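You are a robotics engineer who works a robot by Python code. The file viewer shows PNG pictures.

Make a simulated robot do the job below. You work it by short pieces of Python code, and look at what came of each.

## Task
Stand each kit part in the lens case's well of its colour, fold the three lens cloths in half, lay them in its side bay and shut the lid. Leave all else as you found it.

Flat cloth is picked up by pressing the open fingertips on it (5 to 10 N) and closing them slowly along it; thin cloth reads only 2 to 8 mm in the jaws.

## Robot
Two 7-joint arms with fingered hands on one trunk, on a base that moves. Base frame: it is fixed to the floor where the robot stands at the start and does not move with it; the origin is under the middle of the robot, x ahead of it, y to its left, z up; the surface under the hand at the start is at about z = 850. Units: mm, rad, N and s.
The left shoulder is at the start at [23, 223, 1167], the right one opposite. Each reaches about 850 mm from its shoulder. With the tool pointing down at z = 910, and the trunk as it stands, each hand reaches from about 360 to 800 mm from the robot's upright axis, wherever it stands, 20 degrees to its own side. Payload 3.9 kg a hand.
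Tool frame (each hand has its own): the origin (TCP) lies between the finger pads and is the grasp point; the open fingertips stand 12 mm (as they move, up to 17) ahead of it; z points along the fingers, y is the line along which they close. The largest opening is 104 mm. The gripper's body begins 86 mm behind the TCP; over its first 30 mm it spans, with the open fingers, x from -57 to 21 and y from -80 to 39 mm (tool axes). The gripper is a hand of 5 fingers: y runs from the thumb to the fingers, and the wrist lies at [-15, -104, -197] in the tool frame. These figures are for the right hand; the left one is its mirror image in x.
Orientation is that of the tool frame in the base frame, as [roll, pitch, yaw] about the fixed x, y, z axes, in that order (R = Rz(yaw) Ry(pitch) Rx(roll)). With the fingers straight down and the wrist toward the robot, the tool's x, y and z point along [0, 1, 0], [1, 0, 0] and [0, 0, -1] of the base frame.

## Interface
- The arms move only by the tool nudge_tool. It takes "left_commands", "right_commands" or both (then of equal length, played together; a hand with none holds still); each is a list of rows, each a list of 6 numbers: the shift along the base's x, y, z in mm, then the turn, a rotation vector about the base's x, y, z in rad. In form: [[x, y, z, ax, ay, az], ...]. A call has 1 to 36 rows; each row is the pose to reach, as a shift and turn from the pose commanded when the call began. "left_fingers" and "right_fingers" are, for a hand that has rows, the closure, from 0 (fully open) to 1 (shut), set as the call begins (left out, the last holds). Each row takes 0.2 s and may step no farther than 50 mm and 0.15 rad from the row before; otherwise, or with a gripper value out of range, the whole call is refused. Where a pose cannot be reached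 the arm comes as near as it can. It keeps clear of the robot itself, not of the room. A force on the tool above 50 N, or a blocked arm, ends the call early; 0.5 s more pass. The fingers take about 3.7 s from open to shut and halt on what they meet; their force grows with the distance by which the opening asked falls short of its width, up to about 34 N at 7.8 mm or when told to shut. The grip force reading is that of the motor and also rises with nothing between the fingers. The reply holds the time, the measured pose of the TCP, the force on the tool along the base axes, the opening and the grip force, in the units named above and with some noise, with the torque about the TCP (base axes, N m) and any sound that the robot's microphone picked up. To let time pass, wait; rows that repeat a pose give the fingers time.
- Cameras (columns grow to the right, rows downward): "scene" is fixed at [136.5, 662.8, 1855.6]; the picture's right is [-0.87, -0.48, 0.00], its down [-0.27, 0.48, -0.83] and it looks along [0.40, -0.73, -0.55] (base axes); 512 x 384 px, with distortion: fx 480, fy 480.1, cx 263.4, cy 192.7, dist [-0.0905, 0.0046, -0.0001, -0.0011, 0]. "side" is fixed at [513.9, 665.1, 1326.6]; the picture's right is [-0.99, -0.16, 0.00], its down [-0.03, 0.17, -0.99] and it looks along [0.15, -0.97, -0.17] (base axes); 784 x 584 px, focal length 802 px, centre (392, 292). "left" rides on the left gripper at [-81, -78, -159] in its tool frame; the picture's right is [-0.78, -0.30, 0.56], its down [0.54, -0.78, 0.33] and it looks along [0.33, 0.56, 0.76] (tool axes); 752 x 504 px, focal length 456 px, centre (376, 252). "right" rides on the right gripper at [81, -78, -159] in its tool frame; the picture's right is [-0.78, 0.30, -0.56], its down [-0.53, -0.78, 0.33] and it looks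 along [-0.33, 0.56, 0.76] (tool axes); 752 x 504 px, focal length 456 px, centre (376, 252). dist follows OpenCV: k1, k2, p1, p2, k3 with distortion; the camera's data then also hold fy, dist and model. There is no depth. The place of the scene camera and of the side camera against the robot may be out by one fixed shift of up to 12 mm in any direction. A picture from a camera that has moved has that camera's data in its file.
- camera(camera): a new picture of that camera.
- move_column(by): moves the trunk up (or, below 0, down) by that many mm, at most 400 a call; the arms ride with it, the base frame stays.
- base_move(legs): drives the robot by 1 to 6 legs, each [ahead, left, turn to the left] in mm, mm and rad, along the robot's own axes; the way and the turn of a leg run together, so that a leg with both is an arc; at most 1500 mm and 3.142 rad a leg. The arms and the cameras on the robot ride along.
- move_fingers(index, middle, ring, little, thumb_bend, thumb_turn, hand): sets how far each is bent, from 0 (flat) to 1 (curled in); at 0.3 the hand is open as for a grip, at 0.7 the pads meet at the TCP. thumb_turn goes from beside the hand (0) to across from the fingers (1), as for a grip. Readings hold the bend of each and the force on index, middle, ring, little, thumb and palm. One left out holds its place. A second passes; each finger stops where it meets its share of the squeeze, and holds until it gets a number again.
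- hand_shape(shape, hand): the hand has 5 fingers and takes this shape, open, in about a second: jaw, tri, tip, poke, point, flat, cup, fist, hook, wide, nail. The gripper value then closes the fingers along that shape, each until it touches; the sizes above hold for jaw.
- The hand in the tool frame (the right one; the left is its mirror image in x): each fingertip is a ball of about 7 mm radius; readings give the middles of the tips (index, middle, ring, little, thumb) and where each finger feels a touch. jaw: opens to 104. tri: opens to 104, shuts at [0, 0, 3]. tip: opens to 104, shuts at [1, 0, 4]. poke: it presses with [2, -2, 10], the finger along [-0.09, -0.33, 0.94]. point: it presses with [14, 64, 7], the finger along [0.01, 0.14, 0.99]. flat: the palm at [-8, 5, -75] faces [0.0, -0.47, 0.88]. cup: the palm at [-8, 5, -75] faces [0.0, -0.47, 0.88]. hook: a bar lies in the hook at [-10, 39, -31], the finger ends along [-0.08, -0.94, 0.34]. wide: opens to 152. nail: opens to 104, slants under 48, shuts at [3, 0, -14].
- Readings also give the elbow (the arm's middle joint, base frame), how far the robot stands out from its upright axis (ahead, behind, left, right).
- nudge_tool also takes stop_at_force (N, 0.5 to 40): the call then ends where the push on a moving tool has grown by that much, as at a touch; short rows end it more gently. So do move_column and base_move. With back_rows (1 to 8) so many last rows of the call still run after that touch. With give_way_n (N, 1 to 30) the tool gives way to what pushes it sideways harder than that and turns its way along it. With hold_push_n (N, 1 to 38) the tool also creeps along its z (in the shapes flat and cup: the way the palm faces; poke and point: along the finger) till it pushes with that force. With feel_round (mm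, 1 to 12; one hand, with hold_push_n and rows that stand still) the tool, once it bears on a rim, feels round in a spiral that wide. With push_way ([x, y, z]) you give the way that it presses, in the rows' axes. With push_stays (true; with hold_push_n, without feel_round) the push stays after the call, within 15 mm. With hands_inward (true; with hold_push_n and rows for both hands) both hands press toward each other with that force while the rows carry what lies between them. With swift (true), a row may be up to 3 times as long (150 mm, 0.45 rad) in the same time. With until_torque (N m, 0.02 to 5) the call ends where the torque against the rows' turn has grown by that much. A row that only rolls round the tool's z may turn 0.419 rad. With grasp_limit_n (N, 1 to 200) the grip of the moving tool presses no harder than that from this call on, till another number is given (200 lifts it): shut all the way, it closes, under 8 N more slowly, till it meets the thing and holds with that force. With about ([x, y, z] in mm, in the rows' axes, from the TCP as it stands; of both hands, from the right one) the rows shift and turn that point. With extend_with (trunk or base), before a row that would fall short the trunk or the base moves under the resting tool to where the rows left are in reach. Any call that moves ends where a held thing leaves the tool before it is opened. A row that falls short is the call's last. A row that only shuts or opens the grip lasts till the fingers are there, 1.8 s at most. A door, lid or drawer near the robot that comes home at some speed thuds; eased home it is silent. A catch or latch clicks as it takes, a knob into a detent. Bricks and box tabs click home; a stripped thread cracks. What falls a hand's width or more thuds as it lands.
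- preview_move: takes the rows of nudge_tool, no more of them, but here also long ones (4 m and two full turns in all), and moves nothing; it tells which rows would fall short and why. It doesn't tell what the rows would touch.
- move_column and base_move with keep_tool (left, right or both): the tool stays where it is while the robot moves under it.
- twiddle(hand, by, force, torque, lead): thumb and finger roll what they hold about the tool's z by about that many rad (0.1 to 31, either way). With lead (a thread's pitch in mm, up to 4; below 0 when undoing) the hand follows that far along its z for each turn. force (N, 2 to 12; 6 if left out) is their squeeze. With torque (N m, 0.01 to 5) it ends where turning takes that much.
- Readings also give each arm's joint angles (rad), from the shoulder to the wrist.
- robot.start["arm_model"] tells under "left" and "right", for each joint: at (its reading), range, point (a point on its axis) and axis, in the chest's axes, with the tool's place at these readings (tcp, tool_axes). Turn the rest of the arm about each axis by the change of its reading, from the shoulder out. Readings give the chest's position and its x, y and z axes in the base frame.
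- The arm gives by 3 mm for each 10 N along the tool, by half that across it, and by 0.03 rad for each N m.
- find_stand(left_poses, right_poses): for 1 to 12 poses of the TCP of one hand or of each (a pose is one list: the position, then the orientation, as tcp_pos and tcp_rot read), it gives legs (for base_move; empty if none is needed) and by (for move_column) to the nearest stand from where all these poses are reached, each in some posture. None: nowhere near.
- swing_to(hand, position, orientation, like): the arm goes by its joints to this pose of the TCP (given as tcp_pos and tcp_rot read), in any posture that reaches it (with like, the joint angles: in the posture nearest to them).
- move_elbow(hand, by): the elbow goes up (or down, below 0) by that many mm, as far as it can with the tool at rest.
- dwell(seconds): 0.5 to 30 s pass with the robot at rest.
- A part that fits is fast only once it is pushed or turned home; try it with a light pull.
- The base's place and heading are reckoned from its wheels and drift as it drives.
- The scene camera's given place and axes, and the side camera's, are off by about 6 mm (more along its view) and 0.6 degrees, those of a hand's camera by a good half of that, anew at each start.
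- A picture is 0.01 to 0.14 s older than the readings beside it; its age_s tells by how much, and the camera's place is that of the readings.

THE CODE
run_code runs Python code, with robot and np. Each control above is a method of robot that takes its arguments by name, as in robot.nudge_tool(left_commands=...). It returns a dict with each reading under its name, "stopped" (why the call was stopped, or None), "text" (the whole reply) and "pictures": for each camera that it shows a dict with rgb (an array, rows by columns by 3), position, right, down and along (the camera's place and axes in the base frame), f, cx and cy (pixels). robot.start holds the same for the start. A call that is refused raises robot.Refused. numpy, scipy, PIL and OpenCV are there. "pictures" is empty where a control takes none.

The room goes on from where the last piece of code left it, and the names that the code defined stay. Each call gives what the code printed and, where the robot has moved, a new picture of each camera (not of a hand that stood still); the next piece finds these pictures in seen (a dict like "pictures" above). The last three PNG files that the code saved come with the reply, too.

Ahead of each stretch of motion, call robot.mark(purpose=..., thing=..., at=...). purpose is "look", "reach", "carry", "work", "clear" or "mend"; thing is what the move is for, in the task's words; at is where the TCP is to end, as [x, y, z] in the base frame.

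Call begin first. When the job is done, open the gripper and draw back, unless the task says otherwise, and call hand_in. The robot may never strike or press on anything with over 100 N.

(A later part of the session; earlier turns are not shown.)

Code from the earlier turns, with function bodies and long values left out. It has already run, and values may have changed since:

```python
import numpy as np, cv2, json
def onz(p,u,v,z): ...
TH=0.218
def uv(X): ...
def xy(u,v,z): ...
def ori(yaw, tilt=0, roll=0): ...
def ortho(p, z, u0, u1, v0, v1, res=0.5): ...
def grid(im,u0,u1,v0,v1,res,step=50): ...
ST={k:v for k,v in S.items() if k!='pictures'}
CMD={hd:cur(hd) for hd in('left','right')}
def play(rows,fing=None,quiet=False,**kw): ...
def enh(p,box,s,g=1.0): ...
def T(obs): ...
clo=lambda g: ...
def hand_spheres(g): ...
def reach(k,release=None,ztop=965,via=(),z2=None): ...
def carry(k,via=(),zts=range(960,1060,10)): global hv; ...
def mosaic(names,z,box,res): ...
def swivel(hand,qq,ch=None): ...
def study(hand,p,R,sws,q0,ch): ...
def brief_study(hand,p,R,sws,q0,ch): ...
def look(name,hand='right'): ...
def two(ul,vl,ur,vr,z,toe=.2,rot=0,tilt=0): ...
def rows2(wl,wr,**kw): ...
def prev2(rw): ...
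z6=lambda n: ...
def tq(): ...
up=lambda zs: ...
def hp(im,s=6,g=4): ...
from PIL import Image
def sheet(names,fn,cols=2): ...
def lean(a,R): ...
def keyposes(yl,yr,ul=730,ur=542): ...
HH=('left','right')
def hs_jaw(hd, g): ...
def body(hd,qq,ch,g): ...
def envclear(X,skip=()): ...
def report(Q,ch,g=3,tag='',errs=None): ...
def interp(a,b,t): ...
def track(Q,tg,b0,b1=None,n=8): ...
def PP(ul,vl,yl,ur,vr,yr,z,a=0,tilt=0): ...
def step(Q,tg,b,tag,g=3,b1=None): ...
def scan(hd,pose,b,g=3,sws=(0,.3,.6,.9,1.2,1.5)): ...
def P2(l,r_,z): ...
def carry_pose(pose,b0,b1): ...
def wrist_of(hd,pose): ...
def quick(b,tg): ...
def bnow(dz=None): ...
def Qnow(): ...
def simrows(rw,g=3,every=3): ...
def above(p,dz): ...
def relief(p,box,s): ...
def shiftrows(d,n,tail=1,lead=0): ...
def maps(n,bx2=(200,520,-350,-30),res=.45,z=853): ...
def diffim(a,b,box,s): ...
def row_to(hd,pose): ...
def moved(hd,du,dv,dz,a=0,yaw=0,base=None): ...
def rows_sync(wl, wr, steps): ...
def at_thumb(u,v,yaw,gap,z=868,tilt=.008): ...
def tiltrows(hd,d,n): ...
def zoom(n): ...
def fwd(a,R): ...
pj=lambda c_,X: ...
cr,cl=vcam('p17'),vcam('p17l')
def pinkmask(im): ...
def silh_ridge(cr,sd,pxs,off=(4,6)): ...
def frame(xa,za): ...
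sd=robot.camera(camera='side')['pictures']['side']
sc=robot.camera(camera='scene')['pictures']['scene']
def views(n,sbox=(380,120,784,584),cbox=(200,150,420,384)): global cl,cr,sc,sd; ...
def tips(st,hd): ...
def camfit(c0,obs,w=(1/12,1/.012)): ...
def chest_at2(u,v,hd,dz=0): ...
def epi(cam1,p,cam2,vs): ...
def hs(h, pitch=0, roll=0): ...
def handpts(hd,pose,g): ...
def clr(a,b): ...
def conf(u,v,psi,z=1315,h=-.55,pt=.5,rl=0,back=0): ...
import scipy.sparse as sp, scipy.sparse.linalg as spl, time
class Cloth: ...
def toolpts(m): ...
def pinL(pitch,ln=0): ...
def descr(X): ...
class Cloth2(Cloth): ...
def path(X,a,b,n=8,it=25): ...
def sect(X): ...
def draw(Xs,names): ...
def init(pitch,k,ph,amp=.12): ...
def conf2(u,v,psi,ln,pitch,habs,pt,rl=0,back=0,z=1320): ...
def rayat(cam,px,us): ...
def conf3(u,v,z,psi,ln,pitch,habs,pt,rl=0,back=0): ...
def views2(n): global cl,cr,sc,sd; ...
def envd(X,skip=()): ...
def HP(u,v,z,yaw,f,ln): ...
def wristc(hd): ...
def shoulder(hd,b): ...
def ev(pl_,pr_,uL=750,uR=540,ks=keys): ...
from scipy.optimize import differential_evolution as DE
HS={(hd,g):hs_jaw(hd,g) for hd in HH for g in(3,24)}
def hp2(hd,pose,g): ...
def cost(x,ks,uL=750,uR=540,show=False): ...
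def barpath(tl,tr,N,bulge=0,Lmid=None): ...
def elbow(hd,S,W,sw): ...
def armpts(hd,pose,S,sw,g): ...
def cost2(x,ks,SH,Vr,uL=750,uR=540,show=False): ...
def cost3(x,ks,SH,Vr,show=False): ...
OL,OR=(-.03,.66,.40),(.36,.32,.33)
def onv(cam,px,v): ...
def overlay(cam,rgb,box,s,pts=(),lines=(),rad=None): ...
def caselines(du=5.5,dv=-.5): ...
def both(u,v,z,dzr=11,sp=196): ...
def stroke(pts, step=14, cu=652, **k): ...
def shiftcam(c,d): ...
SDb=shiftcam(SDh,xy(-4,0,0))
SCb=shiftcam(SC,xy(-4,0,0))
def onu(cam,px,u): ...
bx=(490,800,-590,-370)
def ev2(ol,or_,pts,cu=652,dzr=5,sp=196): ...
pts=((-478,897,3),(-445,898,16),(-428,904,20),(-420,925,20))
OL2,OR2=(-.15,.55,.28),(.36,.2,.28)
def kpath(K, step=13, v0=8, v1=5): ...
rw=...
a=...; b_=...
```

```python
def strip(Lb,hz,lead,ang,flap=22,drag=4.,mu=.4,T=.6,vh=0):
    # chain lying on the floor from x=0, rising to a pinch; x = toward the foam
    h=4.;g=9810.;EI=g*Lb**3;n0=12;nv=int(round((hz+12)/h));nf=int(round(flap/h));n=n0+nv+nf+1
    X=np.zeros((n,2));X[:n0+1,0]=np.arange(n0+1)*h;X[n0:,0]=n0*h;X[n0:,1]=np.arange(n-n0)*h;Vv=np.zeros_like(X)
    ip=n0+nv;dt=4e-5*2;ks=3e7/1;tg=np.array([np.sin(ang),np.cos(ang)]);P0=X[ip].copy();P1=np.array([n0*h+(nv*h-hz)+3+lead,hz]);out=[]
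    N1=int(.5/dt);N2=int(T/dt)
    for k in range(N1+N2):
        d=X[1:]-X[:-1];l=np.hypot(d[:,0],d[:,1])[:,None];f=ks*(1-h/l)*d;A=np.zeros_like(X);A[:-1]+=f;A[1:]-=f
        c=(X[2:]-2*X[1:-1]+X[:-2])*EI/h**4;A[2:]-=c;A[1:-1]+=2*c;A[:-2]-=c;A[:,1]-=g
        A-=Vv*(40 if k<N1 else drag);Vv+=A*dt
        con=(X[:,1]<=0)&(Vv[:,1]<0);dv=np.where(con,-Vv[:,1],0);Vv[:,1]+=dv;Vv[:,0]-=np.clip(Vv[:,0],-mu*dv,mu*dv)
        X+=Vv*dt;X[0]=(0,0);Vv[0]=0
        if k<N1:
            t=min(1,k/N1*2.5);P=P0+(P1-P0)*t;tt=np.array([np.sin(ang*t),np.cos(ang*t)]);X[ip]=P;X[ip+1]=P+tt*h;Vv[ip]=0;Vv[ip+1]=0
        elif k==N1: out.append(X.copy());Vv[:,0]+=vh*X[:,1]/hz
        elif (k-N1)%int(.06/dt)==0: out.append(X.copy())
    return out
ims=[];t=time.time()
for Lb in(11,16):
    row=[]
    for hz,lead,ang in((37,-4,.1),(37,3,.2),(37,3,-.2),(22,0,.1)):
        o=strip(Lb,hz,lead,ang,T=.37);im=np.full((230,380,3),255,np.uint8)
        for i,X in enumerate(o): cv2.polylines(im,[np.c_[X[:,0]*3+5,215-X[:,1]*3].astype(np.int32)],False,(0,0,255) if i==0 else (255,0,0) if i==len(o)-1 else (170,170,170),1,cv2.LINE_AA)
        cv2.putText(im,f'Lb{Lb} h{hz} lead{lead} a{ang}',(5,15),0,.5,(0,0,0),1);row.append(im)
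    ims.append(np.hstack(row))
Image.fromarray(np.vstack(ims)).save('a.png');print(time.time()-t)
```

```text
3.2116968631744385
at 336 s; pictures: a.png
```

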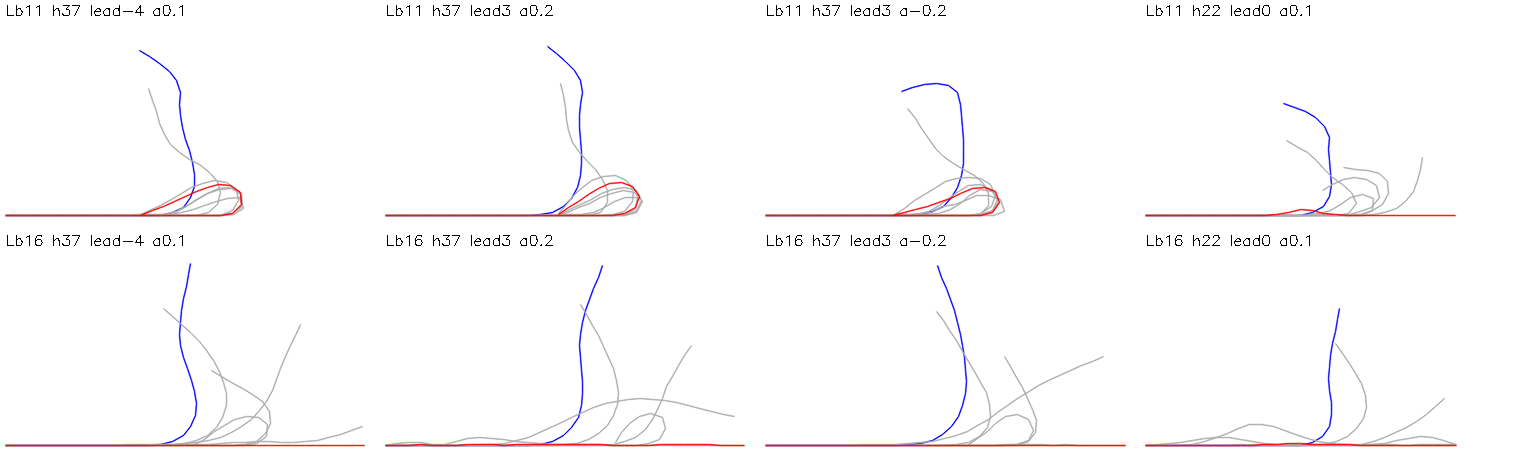

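```python
bB=bnow();SH={hd:shoulder(hd,bB) for hd in HH};Vr=chest_at2(*bB)[1][:,1]
HS.update({(hd,14):hs_jaw(hd,14) for hd in HH})
def lowcost(x,show=False,c0=430):
    uL,zL,uR,zR=x[6:10];PLk,PRk=HP(uL,c0-zL,zL,*x[:3]),HP(uR,c0+3-zR,zR,*x[3:6])
    a,q6l,dl,El=armpts('left',PLk,SH['left'],1.5,14);b,q6r,dr,Er=armpts('right',PRk,SH['right'],1.33,14)
    sh=np.r_[xy(-1.5,1.5,0),0];d=[envd(a+sh),envd(b+sh),clr(a,b)[0]]
    if show: print(np.round(d),envclear(a+sh),envclear(b+sh),clr(a,b)[1:],np.round([dl,dr,q6l,q6r],2))
    return sum(max(0,t-q)**2 for q,t in zip(d,(6,6,5)))*2+sum(max(0,q-612)**2 for q in (dl,dr))/20+(max(zL,872)+max(zR,872)-1744)+.04*((uL-748)**2+(uR-552)**2)+15*(x[0]**2+(x[3]-.2)**2+(x[1]-.6)**2+(x[4]-.2)**2)+25*(max(0,.35-x[2])**2+max(0,.35-x[5])**2)
for seed in(0,1):
    s=DE(lowcost,[(-.6,.5),(.2,1.),(-.1,.6),(-.2,.9),(-.5,.5),(-.1,.8),(732,750),(870,900),(550,572),(870,905)],seed=seed,maxiter=60,popsize=10,tol=1e-3);print(s.x.round(2),round(s.fun,1));lowcost(s.x,True)
```

```text
[ -0.1    0.61   0.21   0.52   0.18   0.23 748.42 871.84 553.53 872.03] 2.8
[6. 6. 5.] 6foam#17 6near#12 (np.int64(38), np.int64(36)) [588.65 571.56   0.32   1.31]
[ -0.07   0.57   0.21   0.5    0.18   0.22 746.33 872.   554.24 872.  ] 2.7
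[6. 6. 5.] 6foam#17 6near#12 (np.int64(38), np.int64(36)) [589.43 574.22   0.32   1.31]
at 336 s; pictures: none, as the robot has not moved
```

```python
OL3,OR3=(-.1,.6,.2),(.52,.18,.22)
def low(v,z,dv=3): return HP(746,v,z,*OL3),HP(555.5,v+dv,z,*OR3)
W=[low(-447,877)]
rw=rows_sync([w[0] for w in W],[w[1] for w in W],[6]);simrows(rw,3,1)
for v,z,g in((-447,877,3),(-442,877,20),(-436,885,22),(-430,900,22),(-425,925,22),(-425,960,22)):
    a,b=low(v,z);A,B_=handpts('left',a,g),handpts('right',b,g);print(v,z,g,envclear(A),envclear(B_),clr(A,B_)[0].round())
```

```text
left max step 9.0 0.02
right max step 10.0 0.039
row1 self 7 (38,36)
      l [ 1.32  0.42 -1.65  0.73  1.76 -0.27 -0.95] sw1.66 el [ 516.  -82. 1137.] hand 11lidlow#8 arm 90purple#0 err 0
      r [ 1.2  -0.16 -1.55  1.    0.22 -1.46  1.75] sw1.32 el [ 182. -440. 1100.] hand 9near#12 arm 71cab#5 err 0
row2 self 7 (38,36)
      l [ 1.34  0.43 -1.71  0.76  1.71 -0.25 -0.85] sw1.72 el [ 518.  -78. 1141.] hand 10lidlow#8 arm 87purple#0 err 0
      r [ 1.2  -0.16 -1.55  1.    0.23 -1.44  1.74] sw1.32 el [ 182. -440. 1098.] hand 6near#12 arm 71cab#5 err 0
row3 self 7 (38,36)
      l [ 1.36  0.45 -1.79  0.8   1.62 -0.22 -0.7 ] sw1.79 el [ 521.  -74. 1146.] hand 7far#8 arm 84purple#0 err 0
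      r [ 1.19 -0.16 -1.56  1.01  0.23 -1.42  1.72] sw1.32 el [ 181. -439. 1096.] hand 4near#12 arm 72cab#5 err 0
row4 self 6 (38,36)
      l [ 1.37  0.46 -1.84  0.84  1.47 -0.2  -0.52] sw1.83 el [ 523.  -70. 1149.] hand 6far#8 arm 80purple#0 err 0
      r [ 1.18 -0.16 -1.56  1.01  0.24 -1.4   1.7 ] sw1.32 el [ 181. -438. 1094.] hand 5near#12 arm 72cab#5 err 0
row5 self 6 (38,36)
      l [ 1.37  0.47 -1.83  0.86  1.33 -0.2  -0.39] sw1.83 el [ 524.  -66. 1148.] hand 6far#8 arm 77purple#0 err 0
      r [ 1.18 -0.16 -1.57  1.01  0.25 -1.38  1.68] sw1.32 el [ 181. -437. 1092.] hand 6near#12 arm 73cab#5 err 0
row6 self 6 (38,36)
      l [ 1.36  0.48 -1.83  0.87  1.28 -0.21 -0.35] sw1.82 el [ 525.  -64. 1147.] hand 7far#8 arm 75purple#0 err 0
      r [ 1.18 -0.16 -1.57  1.01  0.25 -1.38  1.68] sw1.32 el [ 180. -436. 1092.] hand 7near#12 arm 73cab#5 err 0
every row is in reach
left fingertips at the last pose, as now bent (base frame): [[821.0, -274.0, 871.0], [840.0, -279.0, 880.0], [846.0, -268.0, 893.0], [852.0, -267.0, 912.0], [831.0, -275.0, 882.0]]
right fingertips at the last pose, as now bent (base frame): [[647.0, -311.0, 874.0], [631.0, -322.0, 874.0], [618.0, -331.0, 876.0], [605.0, -341.0, 888.0], [636.0, -314.0, 878.0]]
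-447 877 3 7far#8 7near#12 15.0
-442 877 20 7far#8 8foam#17 15.0
-436 885 22 8far#8 10foam#17 15.0
-430 900 22 13orange#19 12foam#16 15.0
-425 925 22 20orange#18 32foam#16 15.0
-425 960 22 43orange#17 60near#16 15.0
at 336 s; pictures: scene, side
```

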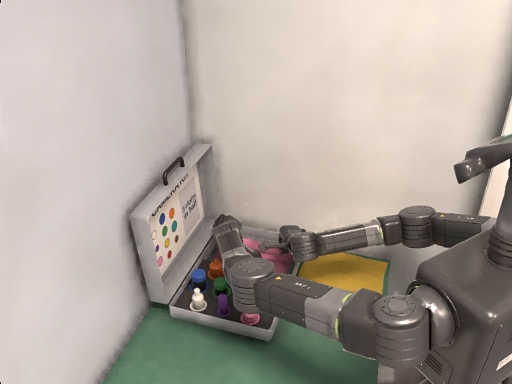

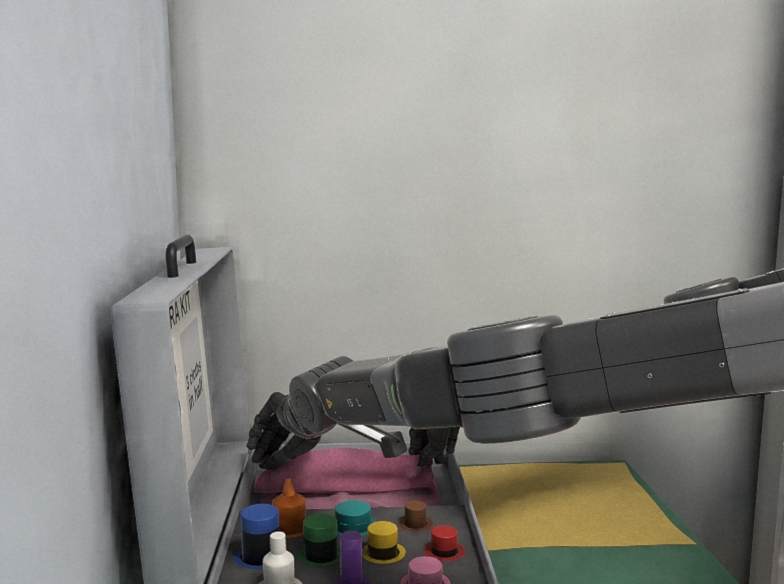

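```python
rw=rows_sync([HP(745,-448,879,*OL3)],[HP(557,-444,877,*OR3)],[6])
robot.mark(purpose='work',thing='pink lens cloth: lay the upper half down',at=xy(557,-444,877).tolist())
r=play(rw,stop_at_force=3.5);print(r['stopped'])
views('n13',sbox=(200,360,520,560),cbox=(170,170,350,344))
```

```text
left max step 8.0 0.02
right max step 10.0 0.039
[338.5] left uv[ 744.1 -447.   879.2] err[-1.1  0.8  0.2] 0.003 F[-0.8, -0.2, -0.2] gap 0.0 gf 34.3 ff[0.0, 0.1, 0.0, 0.0, 0.0, 0.1] elbow[ 524.  -64. 1156.] q[1.393, 0.482, -1.885, 0.897, 1.225, -0.194, -0.244]
[338.5] right uv[ 556.4 -443.   877.8] err[-0.8  0.8  0.8] 0.007 F[0.5, -0.3, 0.4] gap 0.0 gf 33.9 ff[0.1, 0.1, 0.0, 0.1, 0.1, 0.1] elbow[ 177. -436. 1090.] q[1.169, -0.166, -1.562, 1.014, 0.23, -1.381, 1.676]
    left joints allow a turn about the tool's z of: [0.0, 0.0] | right joints allow a turn about the tool's z of: [0.349, -1.222] | stops so far: 4
None
at 339 s; pictures: scene, right, left, side, h.png, c.png, d.png
```

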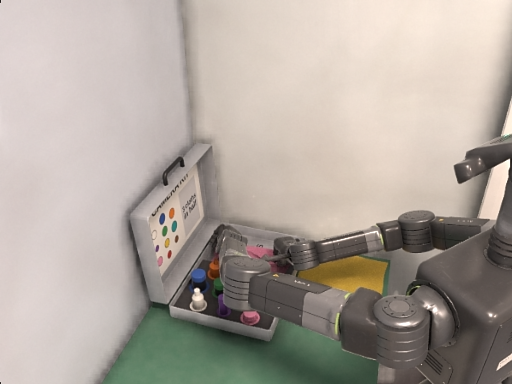

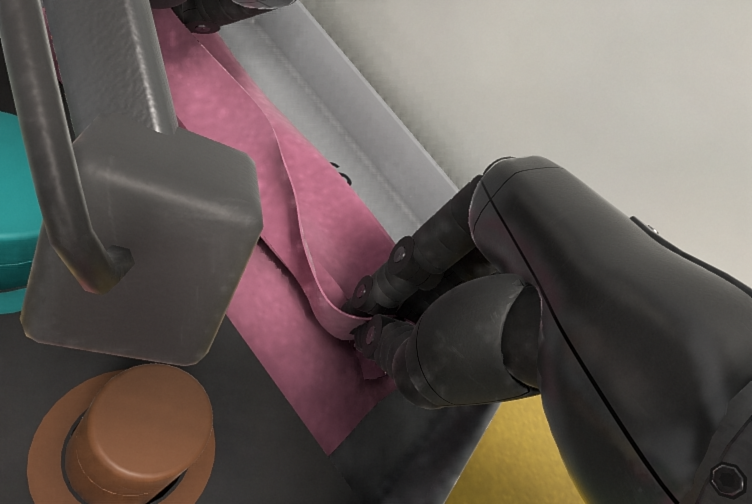

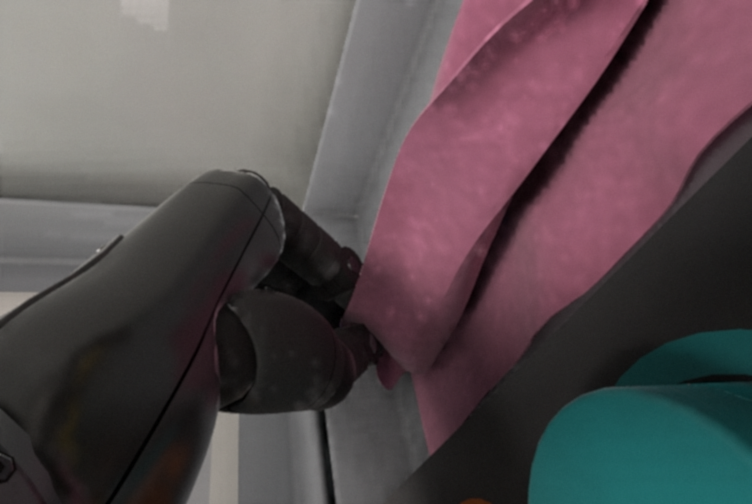

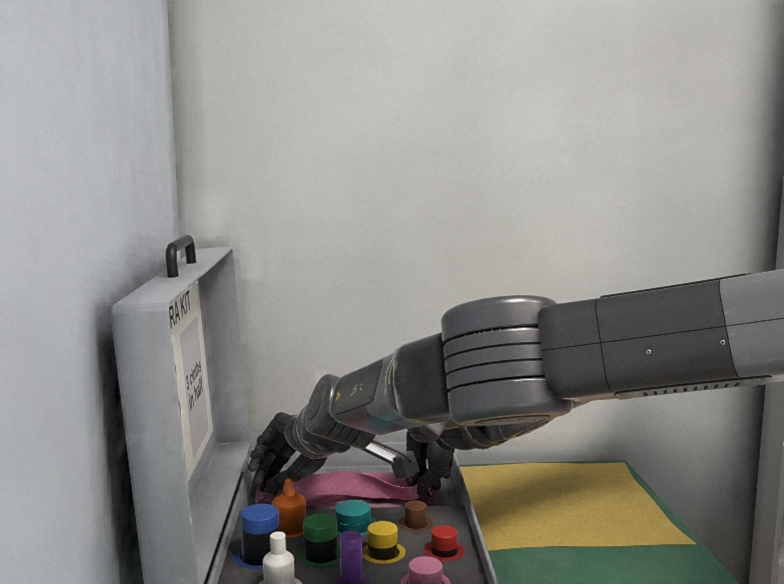

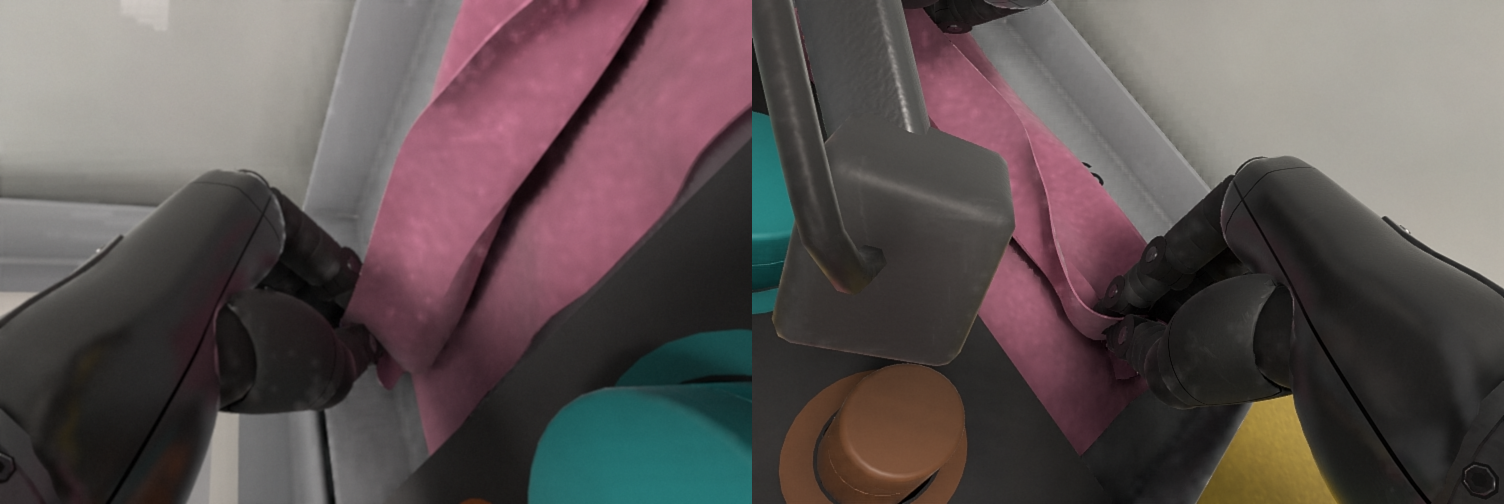

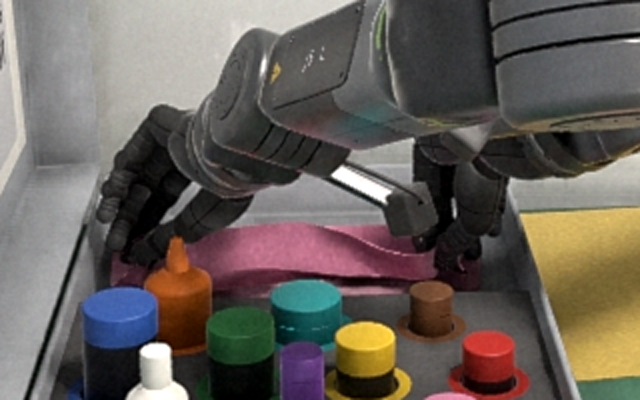

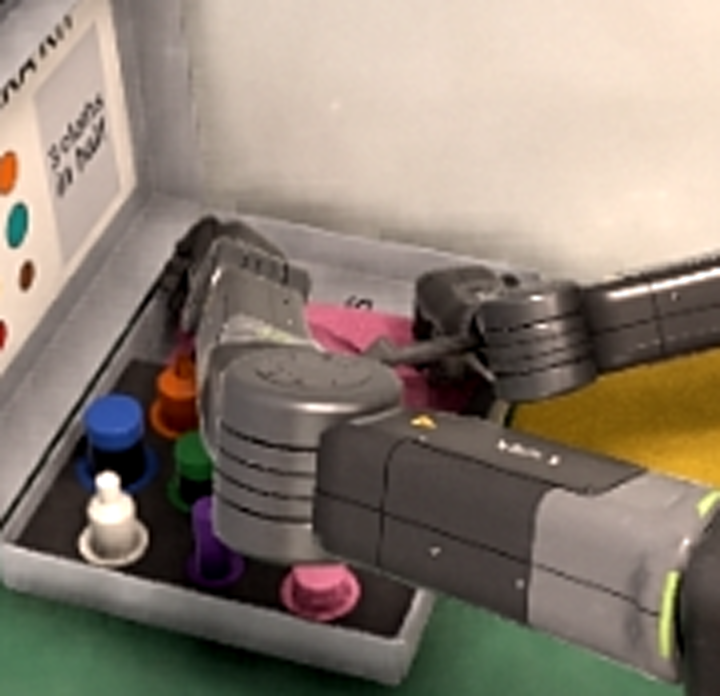

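```python
def rel(dv,dz,du=0): return [(CMD['left'][0]+xy(-du,dv,dz),CMD['left'][1]),(CMD['right'][0]+xy(0,dv,dz),CMD['right'][1])]
W=[rel(7,0),rel(13,5),rel(19,21),rel(24,50),rel(24,110,-3)]
rw=rows_sync([w[0] for w in W],[w[1] for w in W],[3,2,2,2,3])
robot.mark(purpose='clear',thing='pink lens cloth',at=W[-1][1][0].tolist())
r=play(rw,{'left':clo(22),'right':clo(22)});print(r['stopped'])
views2('n14')
def baymap():
    a=grid(ortho(cr,863,*bx,.4),*bx,.4);b_=grid(ortho(cl,863,*bx,.4),*bx,.4);c_=grid(ortho(SCb|{'rgb':sc['rgb']},864,*bx,.4),*bx,.4)
    Image.fromarray(np.hstack([b_,a,c_])).save('m1.png')
baymap()
```

```text
left max step 25.0 0.0
right max step 25.0 0.0
[341.6] left uv[ 747.2 -421.4  989.2] err[-1.3  2.4  0.2] 0.003 F[-0.6, -0.1, -0.7] gap 21.3 gf 0.1 ff[0.0, 0.0, 0.0, 0.1, 0.0, 0.1] elbow[ 542.  -13. 1213.] q[1.578, 0.661, -1.819, 1.173, 1.248, -0.4, -0.265]
[341.6] right uv[ 556.2 -418.7  987.3] err[-1.1  1.1  0.3] 0.007 F[0.1, -0.3, -0.1] gap 21.0 gf 0.0 ff[0.0, 0.0, 0.0, 0.1, 0.1, 0.0] elbow[ 190. -450. 1148.] q[1.354, -0.161, -1.497, 1.19, 0.384, -1.587, 1.62]
    left joints allow a turn about the tool's z of: [0.0, 0.0] | right joints allow a turn about the tool's z of: [0.524, -2.269] | stops so far: 4
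None
at 342 s; pictures: scene, right, left, side, m1.png
```

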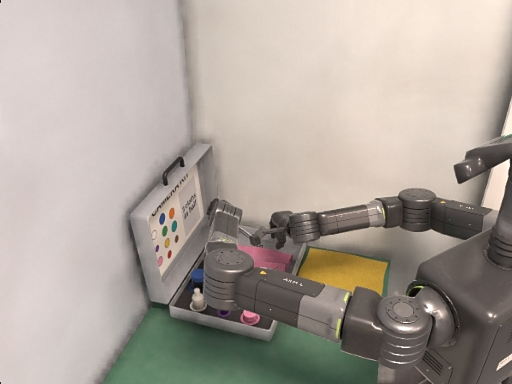

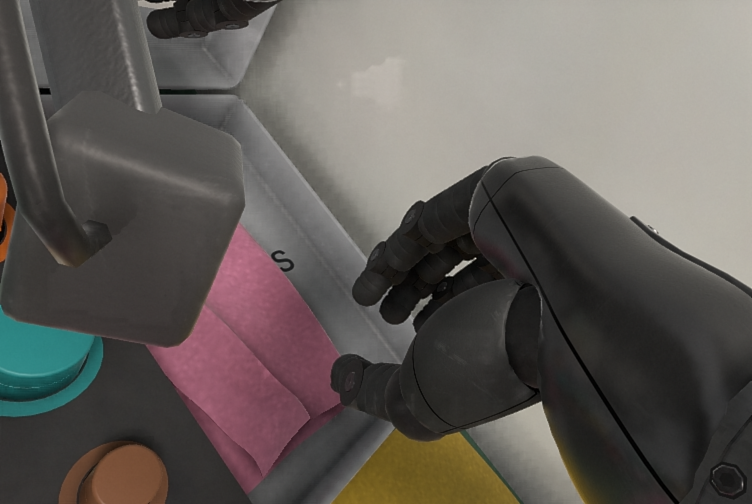

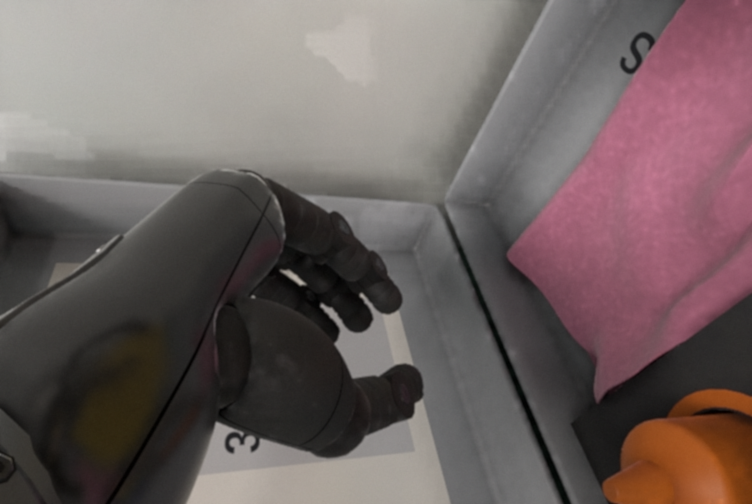

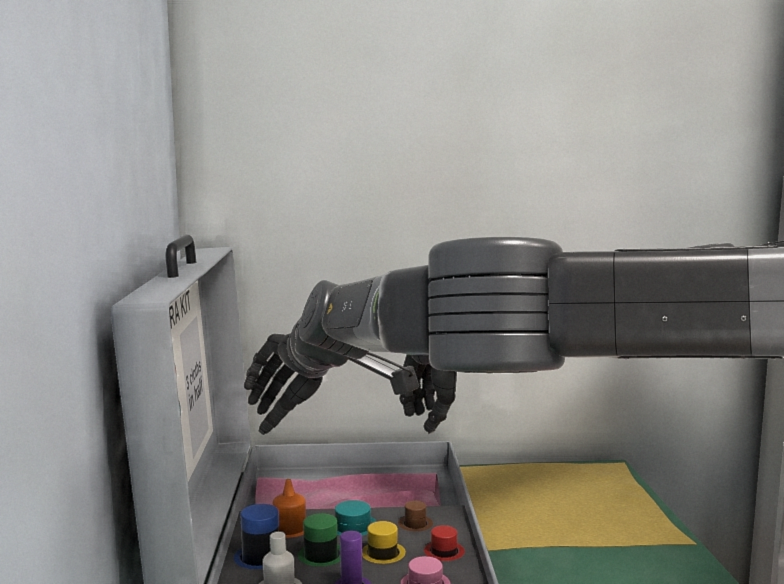

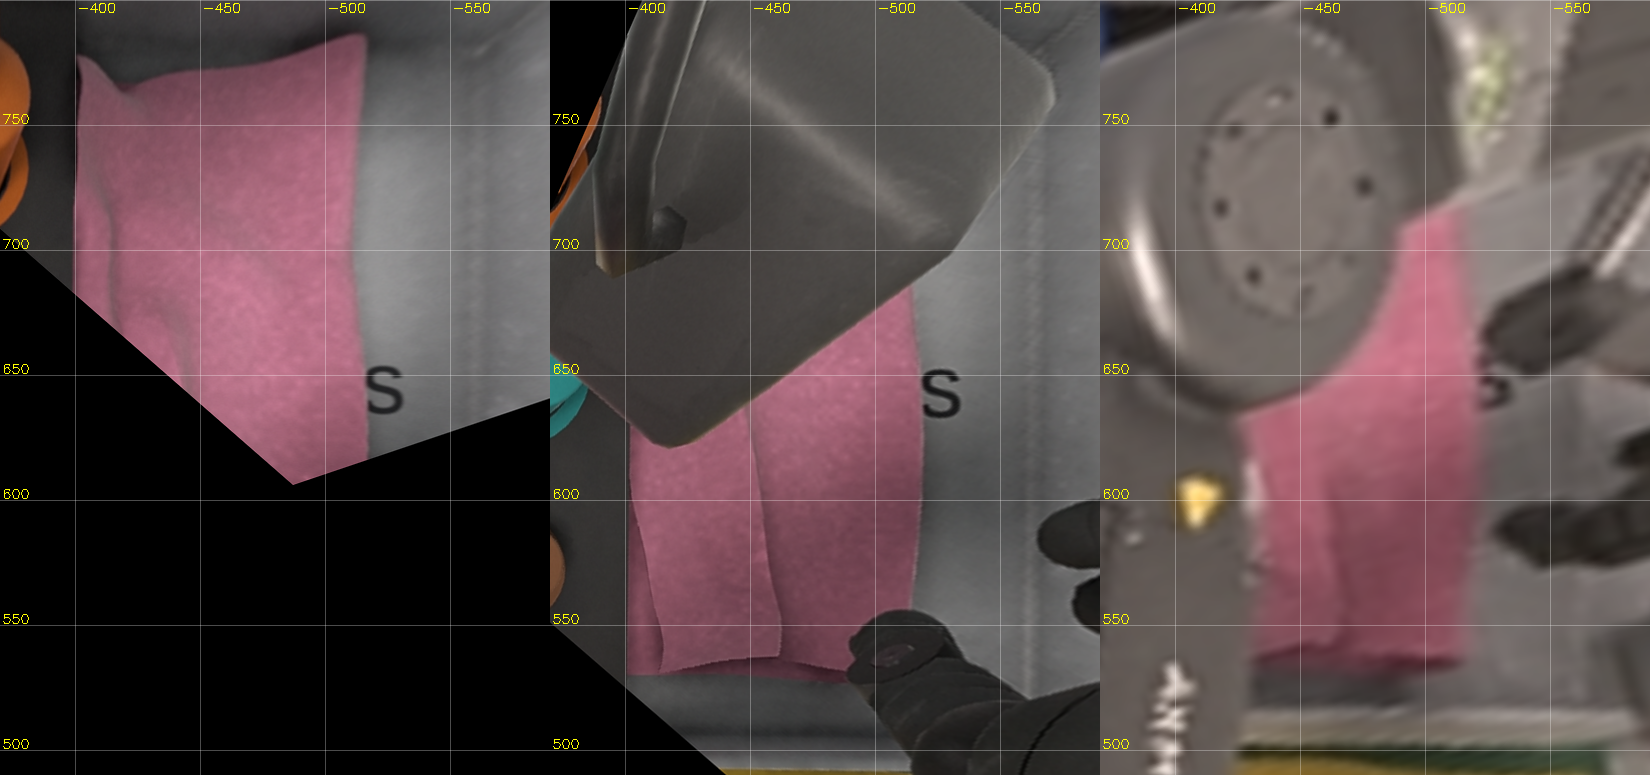

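```python
Image.fromarray(np.hstack([enh(cl,(480,0,752,450),2.4),enh(cr,(120,200,400,504),2.4*450/304)[:1080]])).save('a.png')
Image.fromarray(enh(sd,(240,455,470,530),6)).save('b.png')
print('pleat near',T([(cr,310,415),(SDb,432,489)]),'fold far corner',T([(cl,508,256),(SDb,257,479)]))
```

```text
pleat near (array([ 540.4, -453.9,  874.9]), [0.7, 0.7]) fold far corner (array([ 775.4, -502.8,  874.1]), [0.5, 0.5])
at 342 s; pictures: a.png, b.png
```

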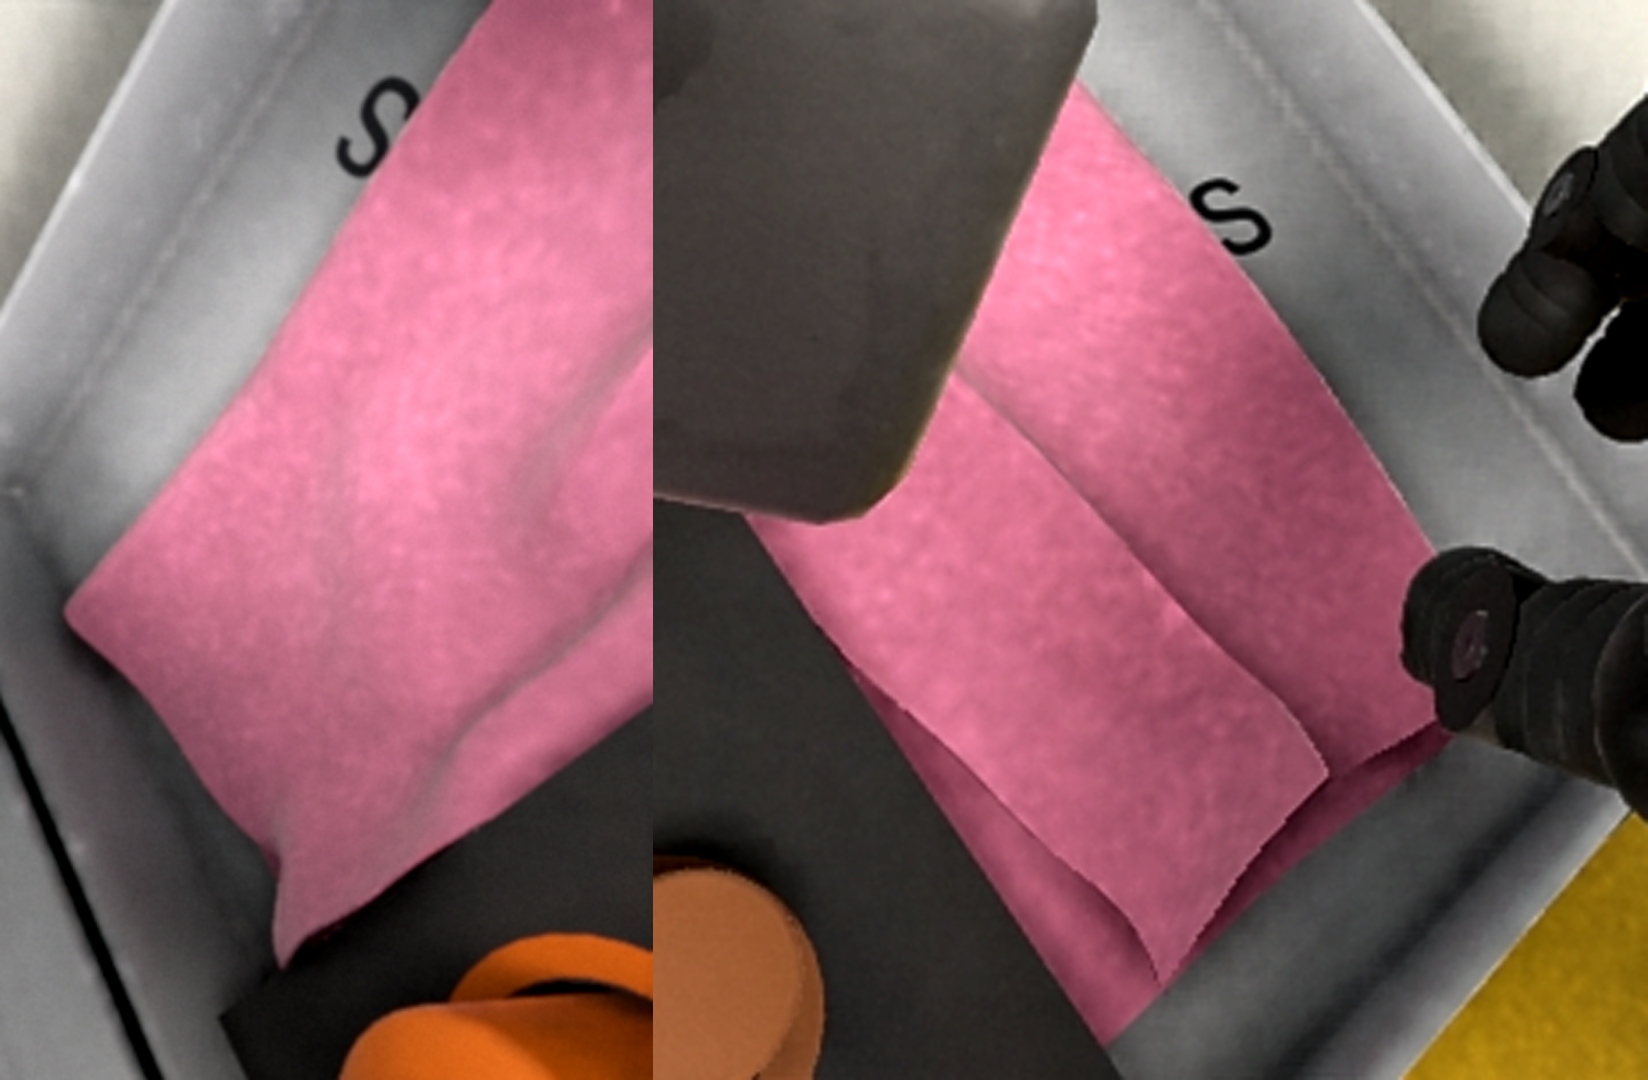

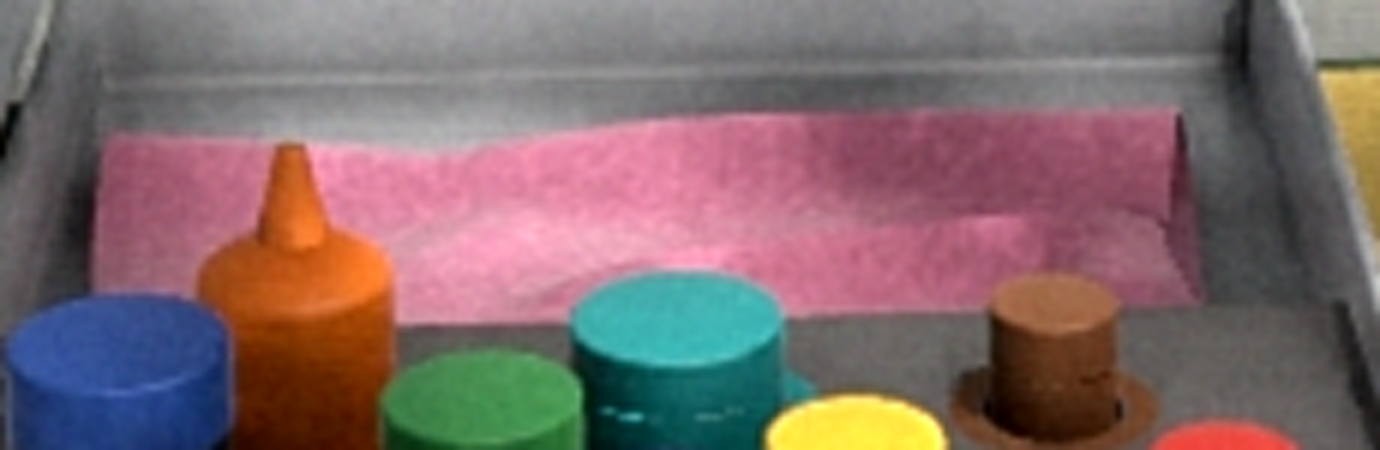

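```python
RI=lean(.014,fwd(.03,ori(TH-np.pi/2)))
def thumb_at(u,v,z,gap,R): return xy(u,v,z)+R[:,1]*(gap/2+8)
pI=thumb_at(636,-420,892,30,RI)
wl=[(CMD['left'][0]+xy(-10,-3,5),CMD['left'][1]),(xy(665,-438,965),fwd(.2,RI)),(pI,RI)]
wr=[(xy(545,-425,1090),CMD['right'][1]),(xy(520,-430,1200),CMD['right'][1]),(xy(510,-430,1220),CMD['right'][1])]
rw=rows_sync(wl,wr,[4,5,6]);simrows(rw,30,2)
```

```text
left max step 20.0 0.109
right max step 34.0 0.0
row1 self 6 (38,36)
      l [ 1.58  0.65 -1.82  1.16  1.26 -0.4  -0.28] sw1.78 el [ 545.  -15. 1211.] hand 59lidback#12 arm 121lidtop#0 err 0
      r [ 1.37 -0.16 -1.48  1.2   0.4  -1.6   1.6 ] sw1.35 el [ 194. -451. 1153.] hand 91brown#16 arm 72cab#6 err 0
row3 self 17 (38,36)
      l [ 1.58  0.65 -1.82  1.18  1.23 -0.41 -0.24] sw1.78 el [ 545.  -14. 1213.] hand 64orange#16 arm 125lidtop#0 err 0
      r [ 1.47 -0.13 -1.41  1.26  0.47 -1.68  1.54] sw1.36 el [ 194. -461. 1184.] hand 123rwall#14 arm 62rwall#4 err 0
row5 self 49 (38,36)
      l [ 1.59  0.65 -1.81  1.21  1.23 -0.45 -0.2 ] sw1.77 el [ 545.  -16. 1215.] hand 62orange#16 arm 132lidtop#0 err 0
      r [ 1.55 -0.12 -1.34  1.29  0.53 -1.75  1.49] sw1.36 el [ 192. -467. 1213.] hand 120rwall#14 arm 56rwall#4 err 0
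row7 self 63 (36,16)
      l [ 1.59  0.6  -1.78  1.18  1.44 -0.6  -0.27] sw1.74 el [ 542.  -32. 1215.] hand 62orange#16 arm 138lidtop#0 err 0
      r [ 1.64 -0.1  -1.27  1.31  0.58 -1.81  1.44] sw1.36 el [ 189. -470. 1242.] hand 117rwall#14 arm 53rwall#4 err 0
row9 self 69 (36,16)
      l [ 1.56  0.55 -1.73  1.11  1.6  -0.71 -0.33] sw1.71 el [ 538.  -48. 1207.] hand 71teal#16 arm 139lidtop#0 err 0
      r [ 1.69 -0.09 -1.23  1.31  0.61 -1.85  1.4 ] sw1.36 el [ 186. -472. 1259.] hand 116rwall#14 arm 51rwall#4 err 0
row11 self 89 (36,16)
      l [ 1.5   0.52 -1.69  1.05  1.69 -0.73 -0.39] sw1.68 el [ 535.  -55. 1190.] hand 51teal#16 arm 139lidtop#0 err 0
      r [ 1.7  -0.09 -1.22  1.32  0.62 -1.87  1.4 ] sw1.36 el [ 184. -473. 1264.] hand 116rwall#14 arm 50rwall#4 err 0
row13 self 117 (36,16)
      l [ 1.42  0.49 -1.65  0.98  1.76 -0.73 -0.46] sw1.65 el [ 530.  -62. 1169.] hand 26foam#16 arm 142purple#0 err 0
      r [ 1.71 -0.08 -1.21  1.33  0.63 -1.88  1.39] sw1.36 el [ 183. -474. 1268.] hand 116rwall#14 arm 49rwall#4 err 0
row15 self 132 (36,16)
      l [ 1.39  0.48 -1.63  0.94  1.8  -0.73 -0.51] sw1.63 el [ 527.  -65. 1158.] hand 17foam#16 arm 128purple#0 err 0
      r [ 1.72 -0.08 -1.21  1.34  0.64 -1.88  1.39] sw1.36 el [ 182. -475. 1269.] hand 116rwall#14 arm 48rwall#4 err 0
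every row is in reach
left fingertips at the last pose, as now bent (base frame): [[714.0, -313.0, 889.0], [731.0, -309.0, 889.0], [747.0, -306.0, 893.0], [762.0, -305.0, 906.0], [712.0, -275.0, 889.0]]
right fingertips at the last pose, as now bent (base frame): [[607.0, -318.0, 1222.0], [595.0, -329.0, 1221.0], [583.0, -341.0, 1225.0], [570.0, -350.0, 1236.0], [579.0, -296.0, 1212.0]]
at 342 s; pictures: scene, side
```

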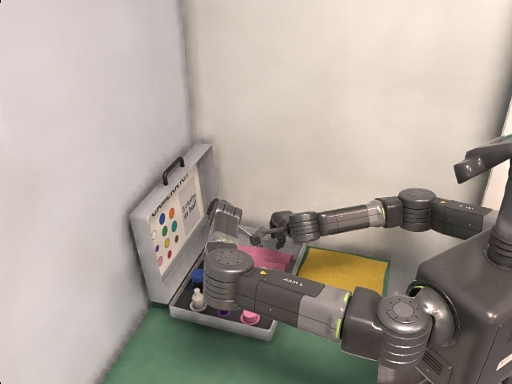

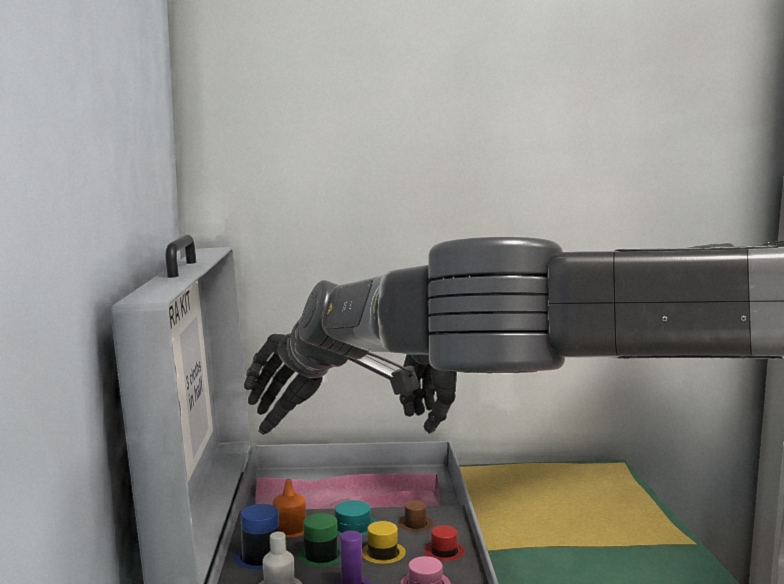

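```python
robot.mark(purpose='mend',thing='pink lens cloth: smooth the pleat',at=pI.tolist())
r=play(rw,{'left':clo(32)});print(r['stopped'])
views2('n15');baymap()
Image.fromarray(enh(sd,(240,440,470,530),6)).save('b.png');print(uv(tips(ST,'left')).round(1))
```

```text
[345.8] left uv[ 636.  -441.3  892.4] err[-0.4  1.7  0.1] 0.001 F[-0.3, 0.3, -0.1] gap 30.0 gf 0.0 ff[0.0, 0.0, 0.0, 0.0, 0.0, 0.0] elbow[ 525.  -63. 1162.] q[1.401, 0.492, -1.658, 0.958, 1.817, -0.716, -0.504]
[345.8] right uv[ 509.7 -428.4 1220.9] err[-0.6  1.5  0.9] 0.005 F[0.5, -0.2, 0.1] gap 21.0 gf 0.1 ff[0.0, 0.0, 0.1, 0.0, 0.1, 0.0] elbow[ 156. -472. 1343.] q[1.974, -0.037, -1.538, 1.333, 1.007, -1.684, 1.58]
    left joints allow a turn about the tool's z of: [0.524, -0.175] | right joints allow a turn about the tool's z of: [0.873, -2.443] | stops so far: 4
None
[[ 630.4 -464.1  888.7]
 [ 646.5 -464.2  888.9]
 [ 664.3 -465.   892.8]
 [ 678.8 -466.3  906.2]
 [ 636.2 -417.3  889.6]]
at 346 s; pictures: scene, right, left, side, m1.png, b.png
```

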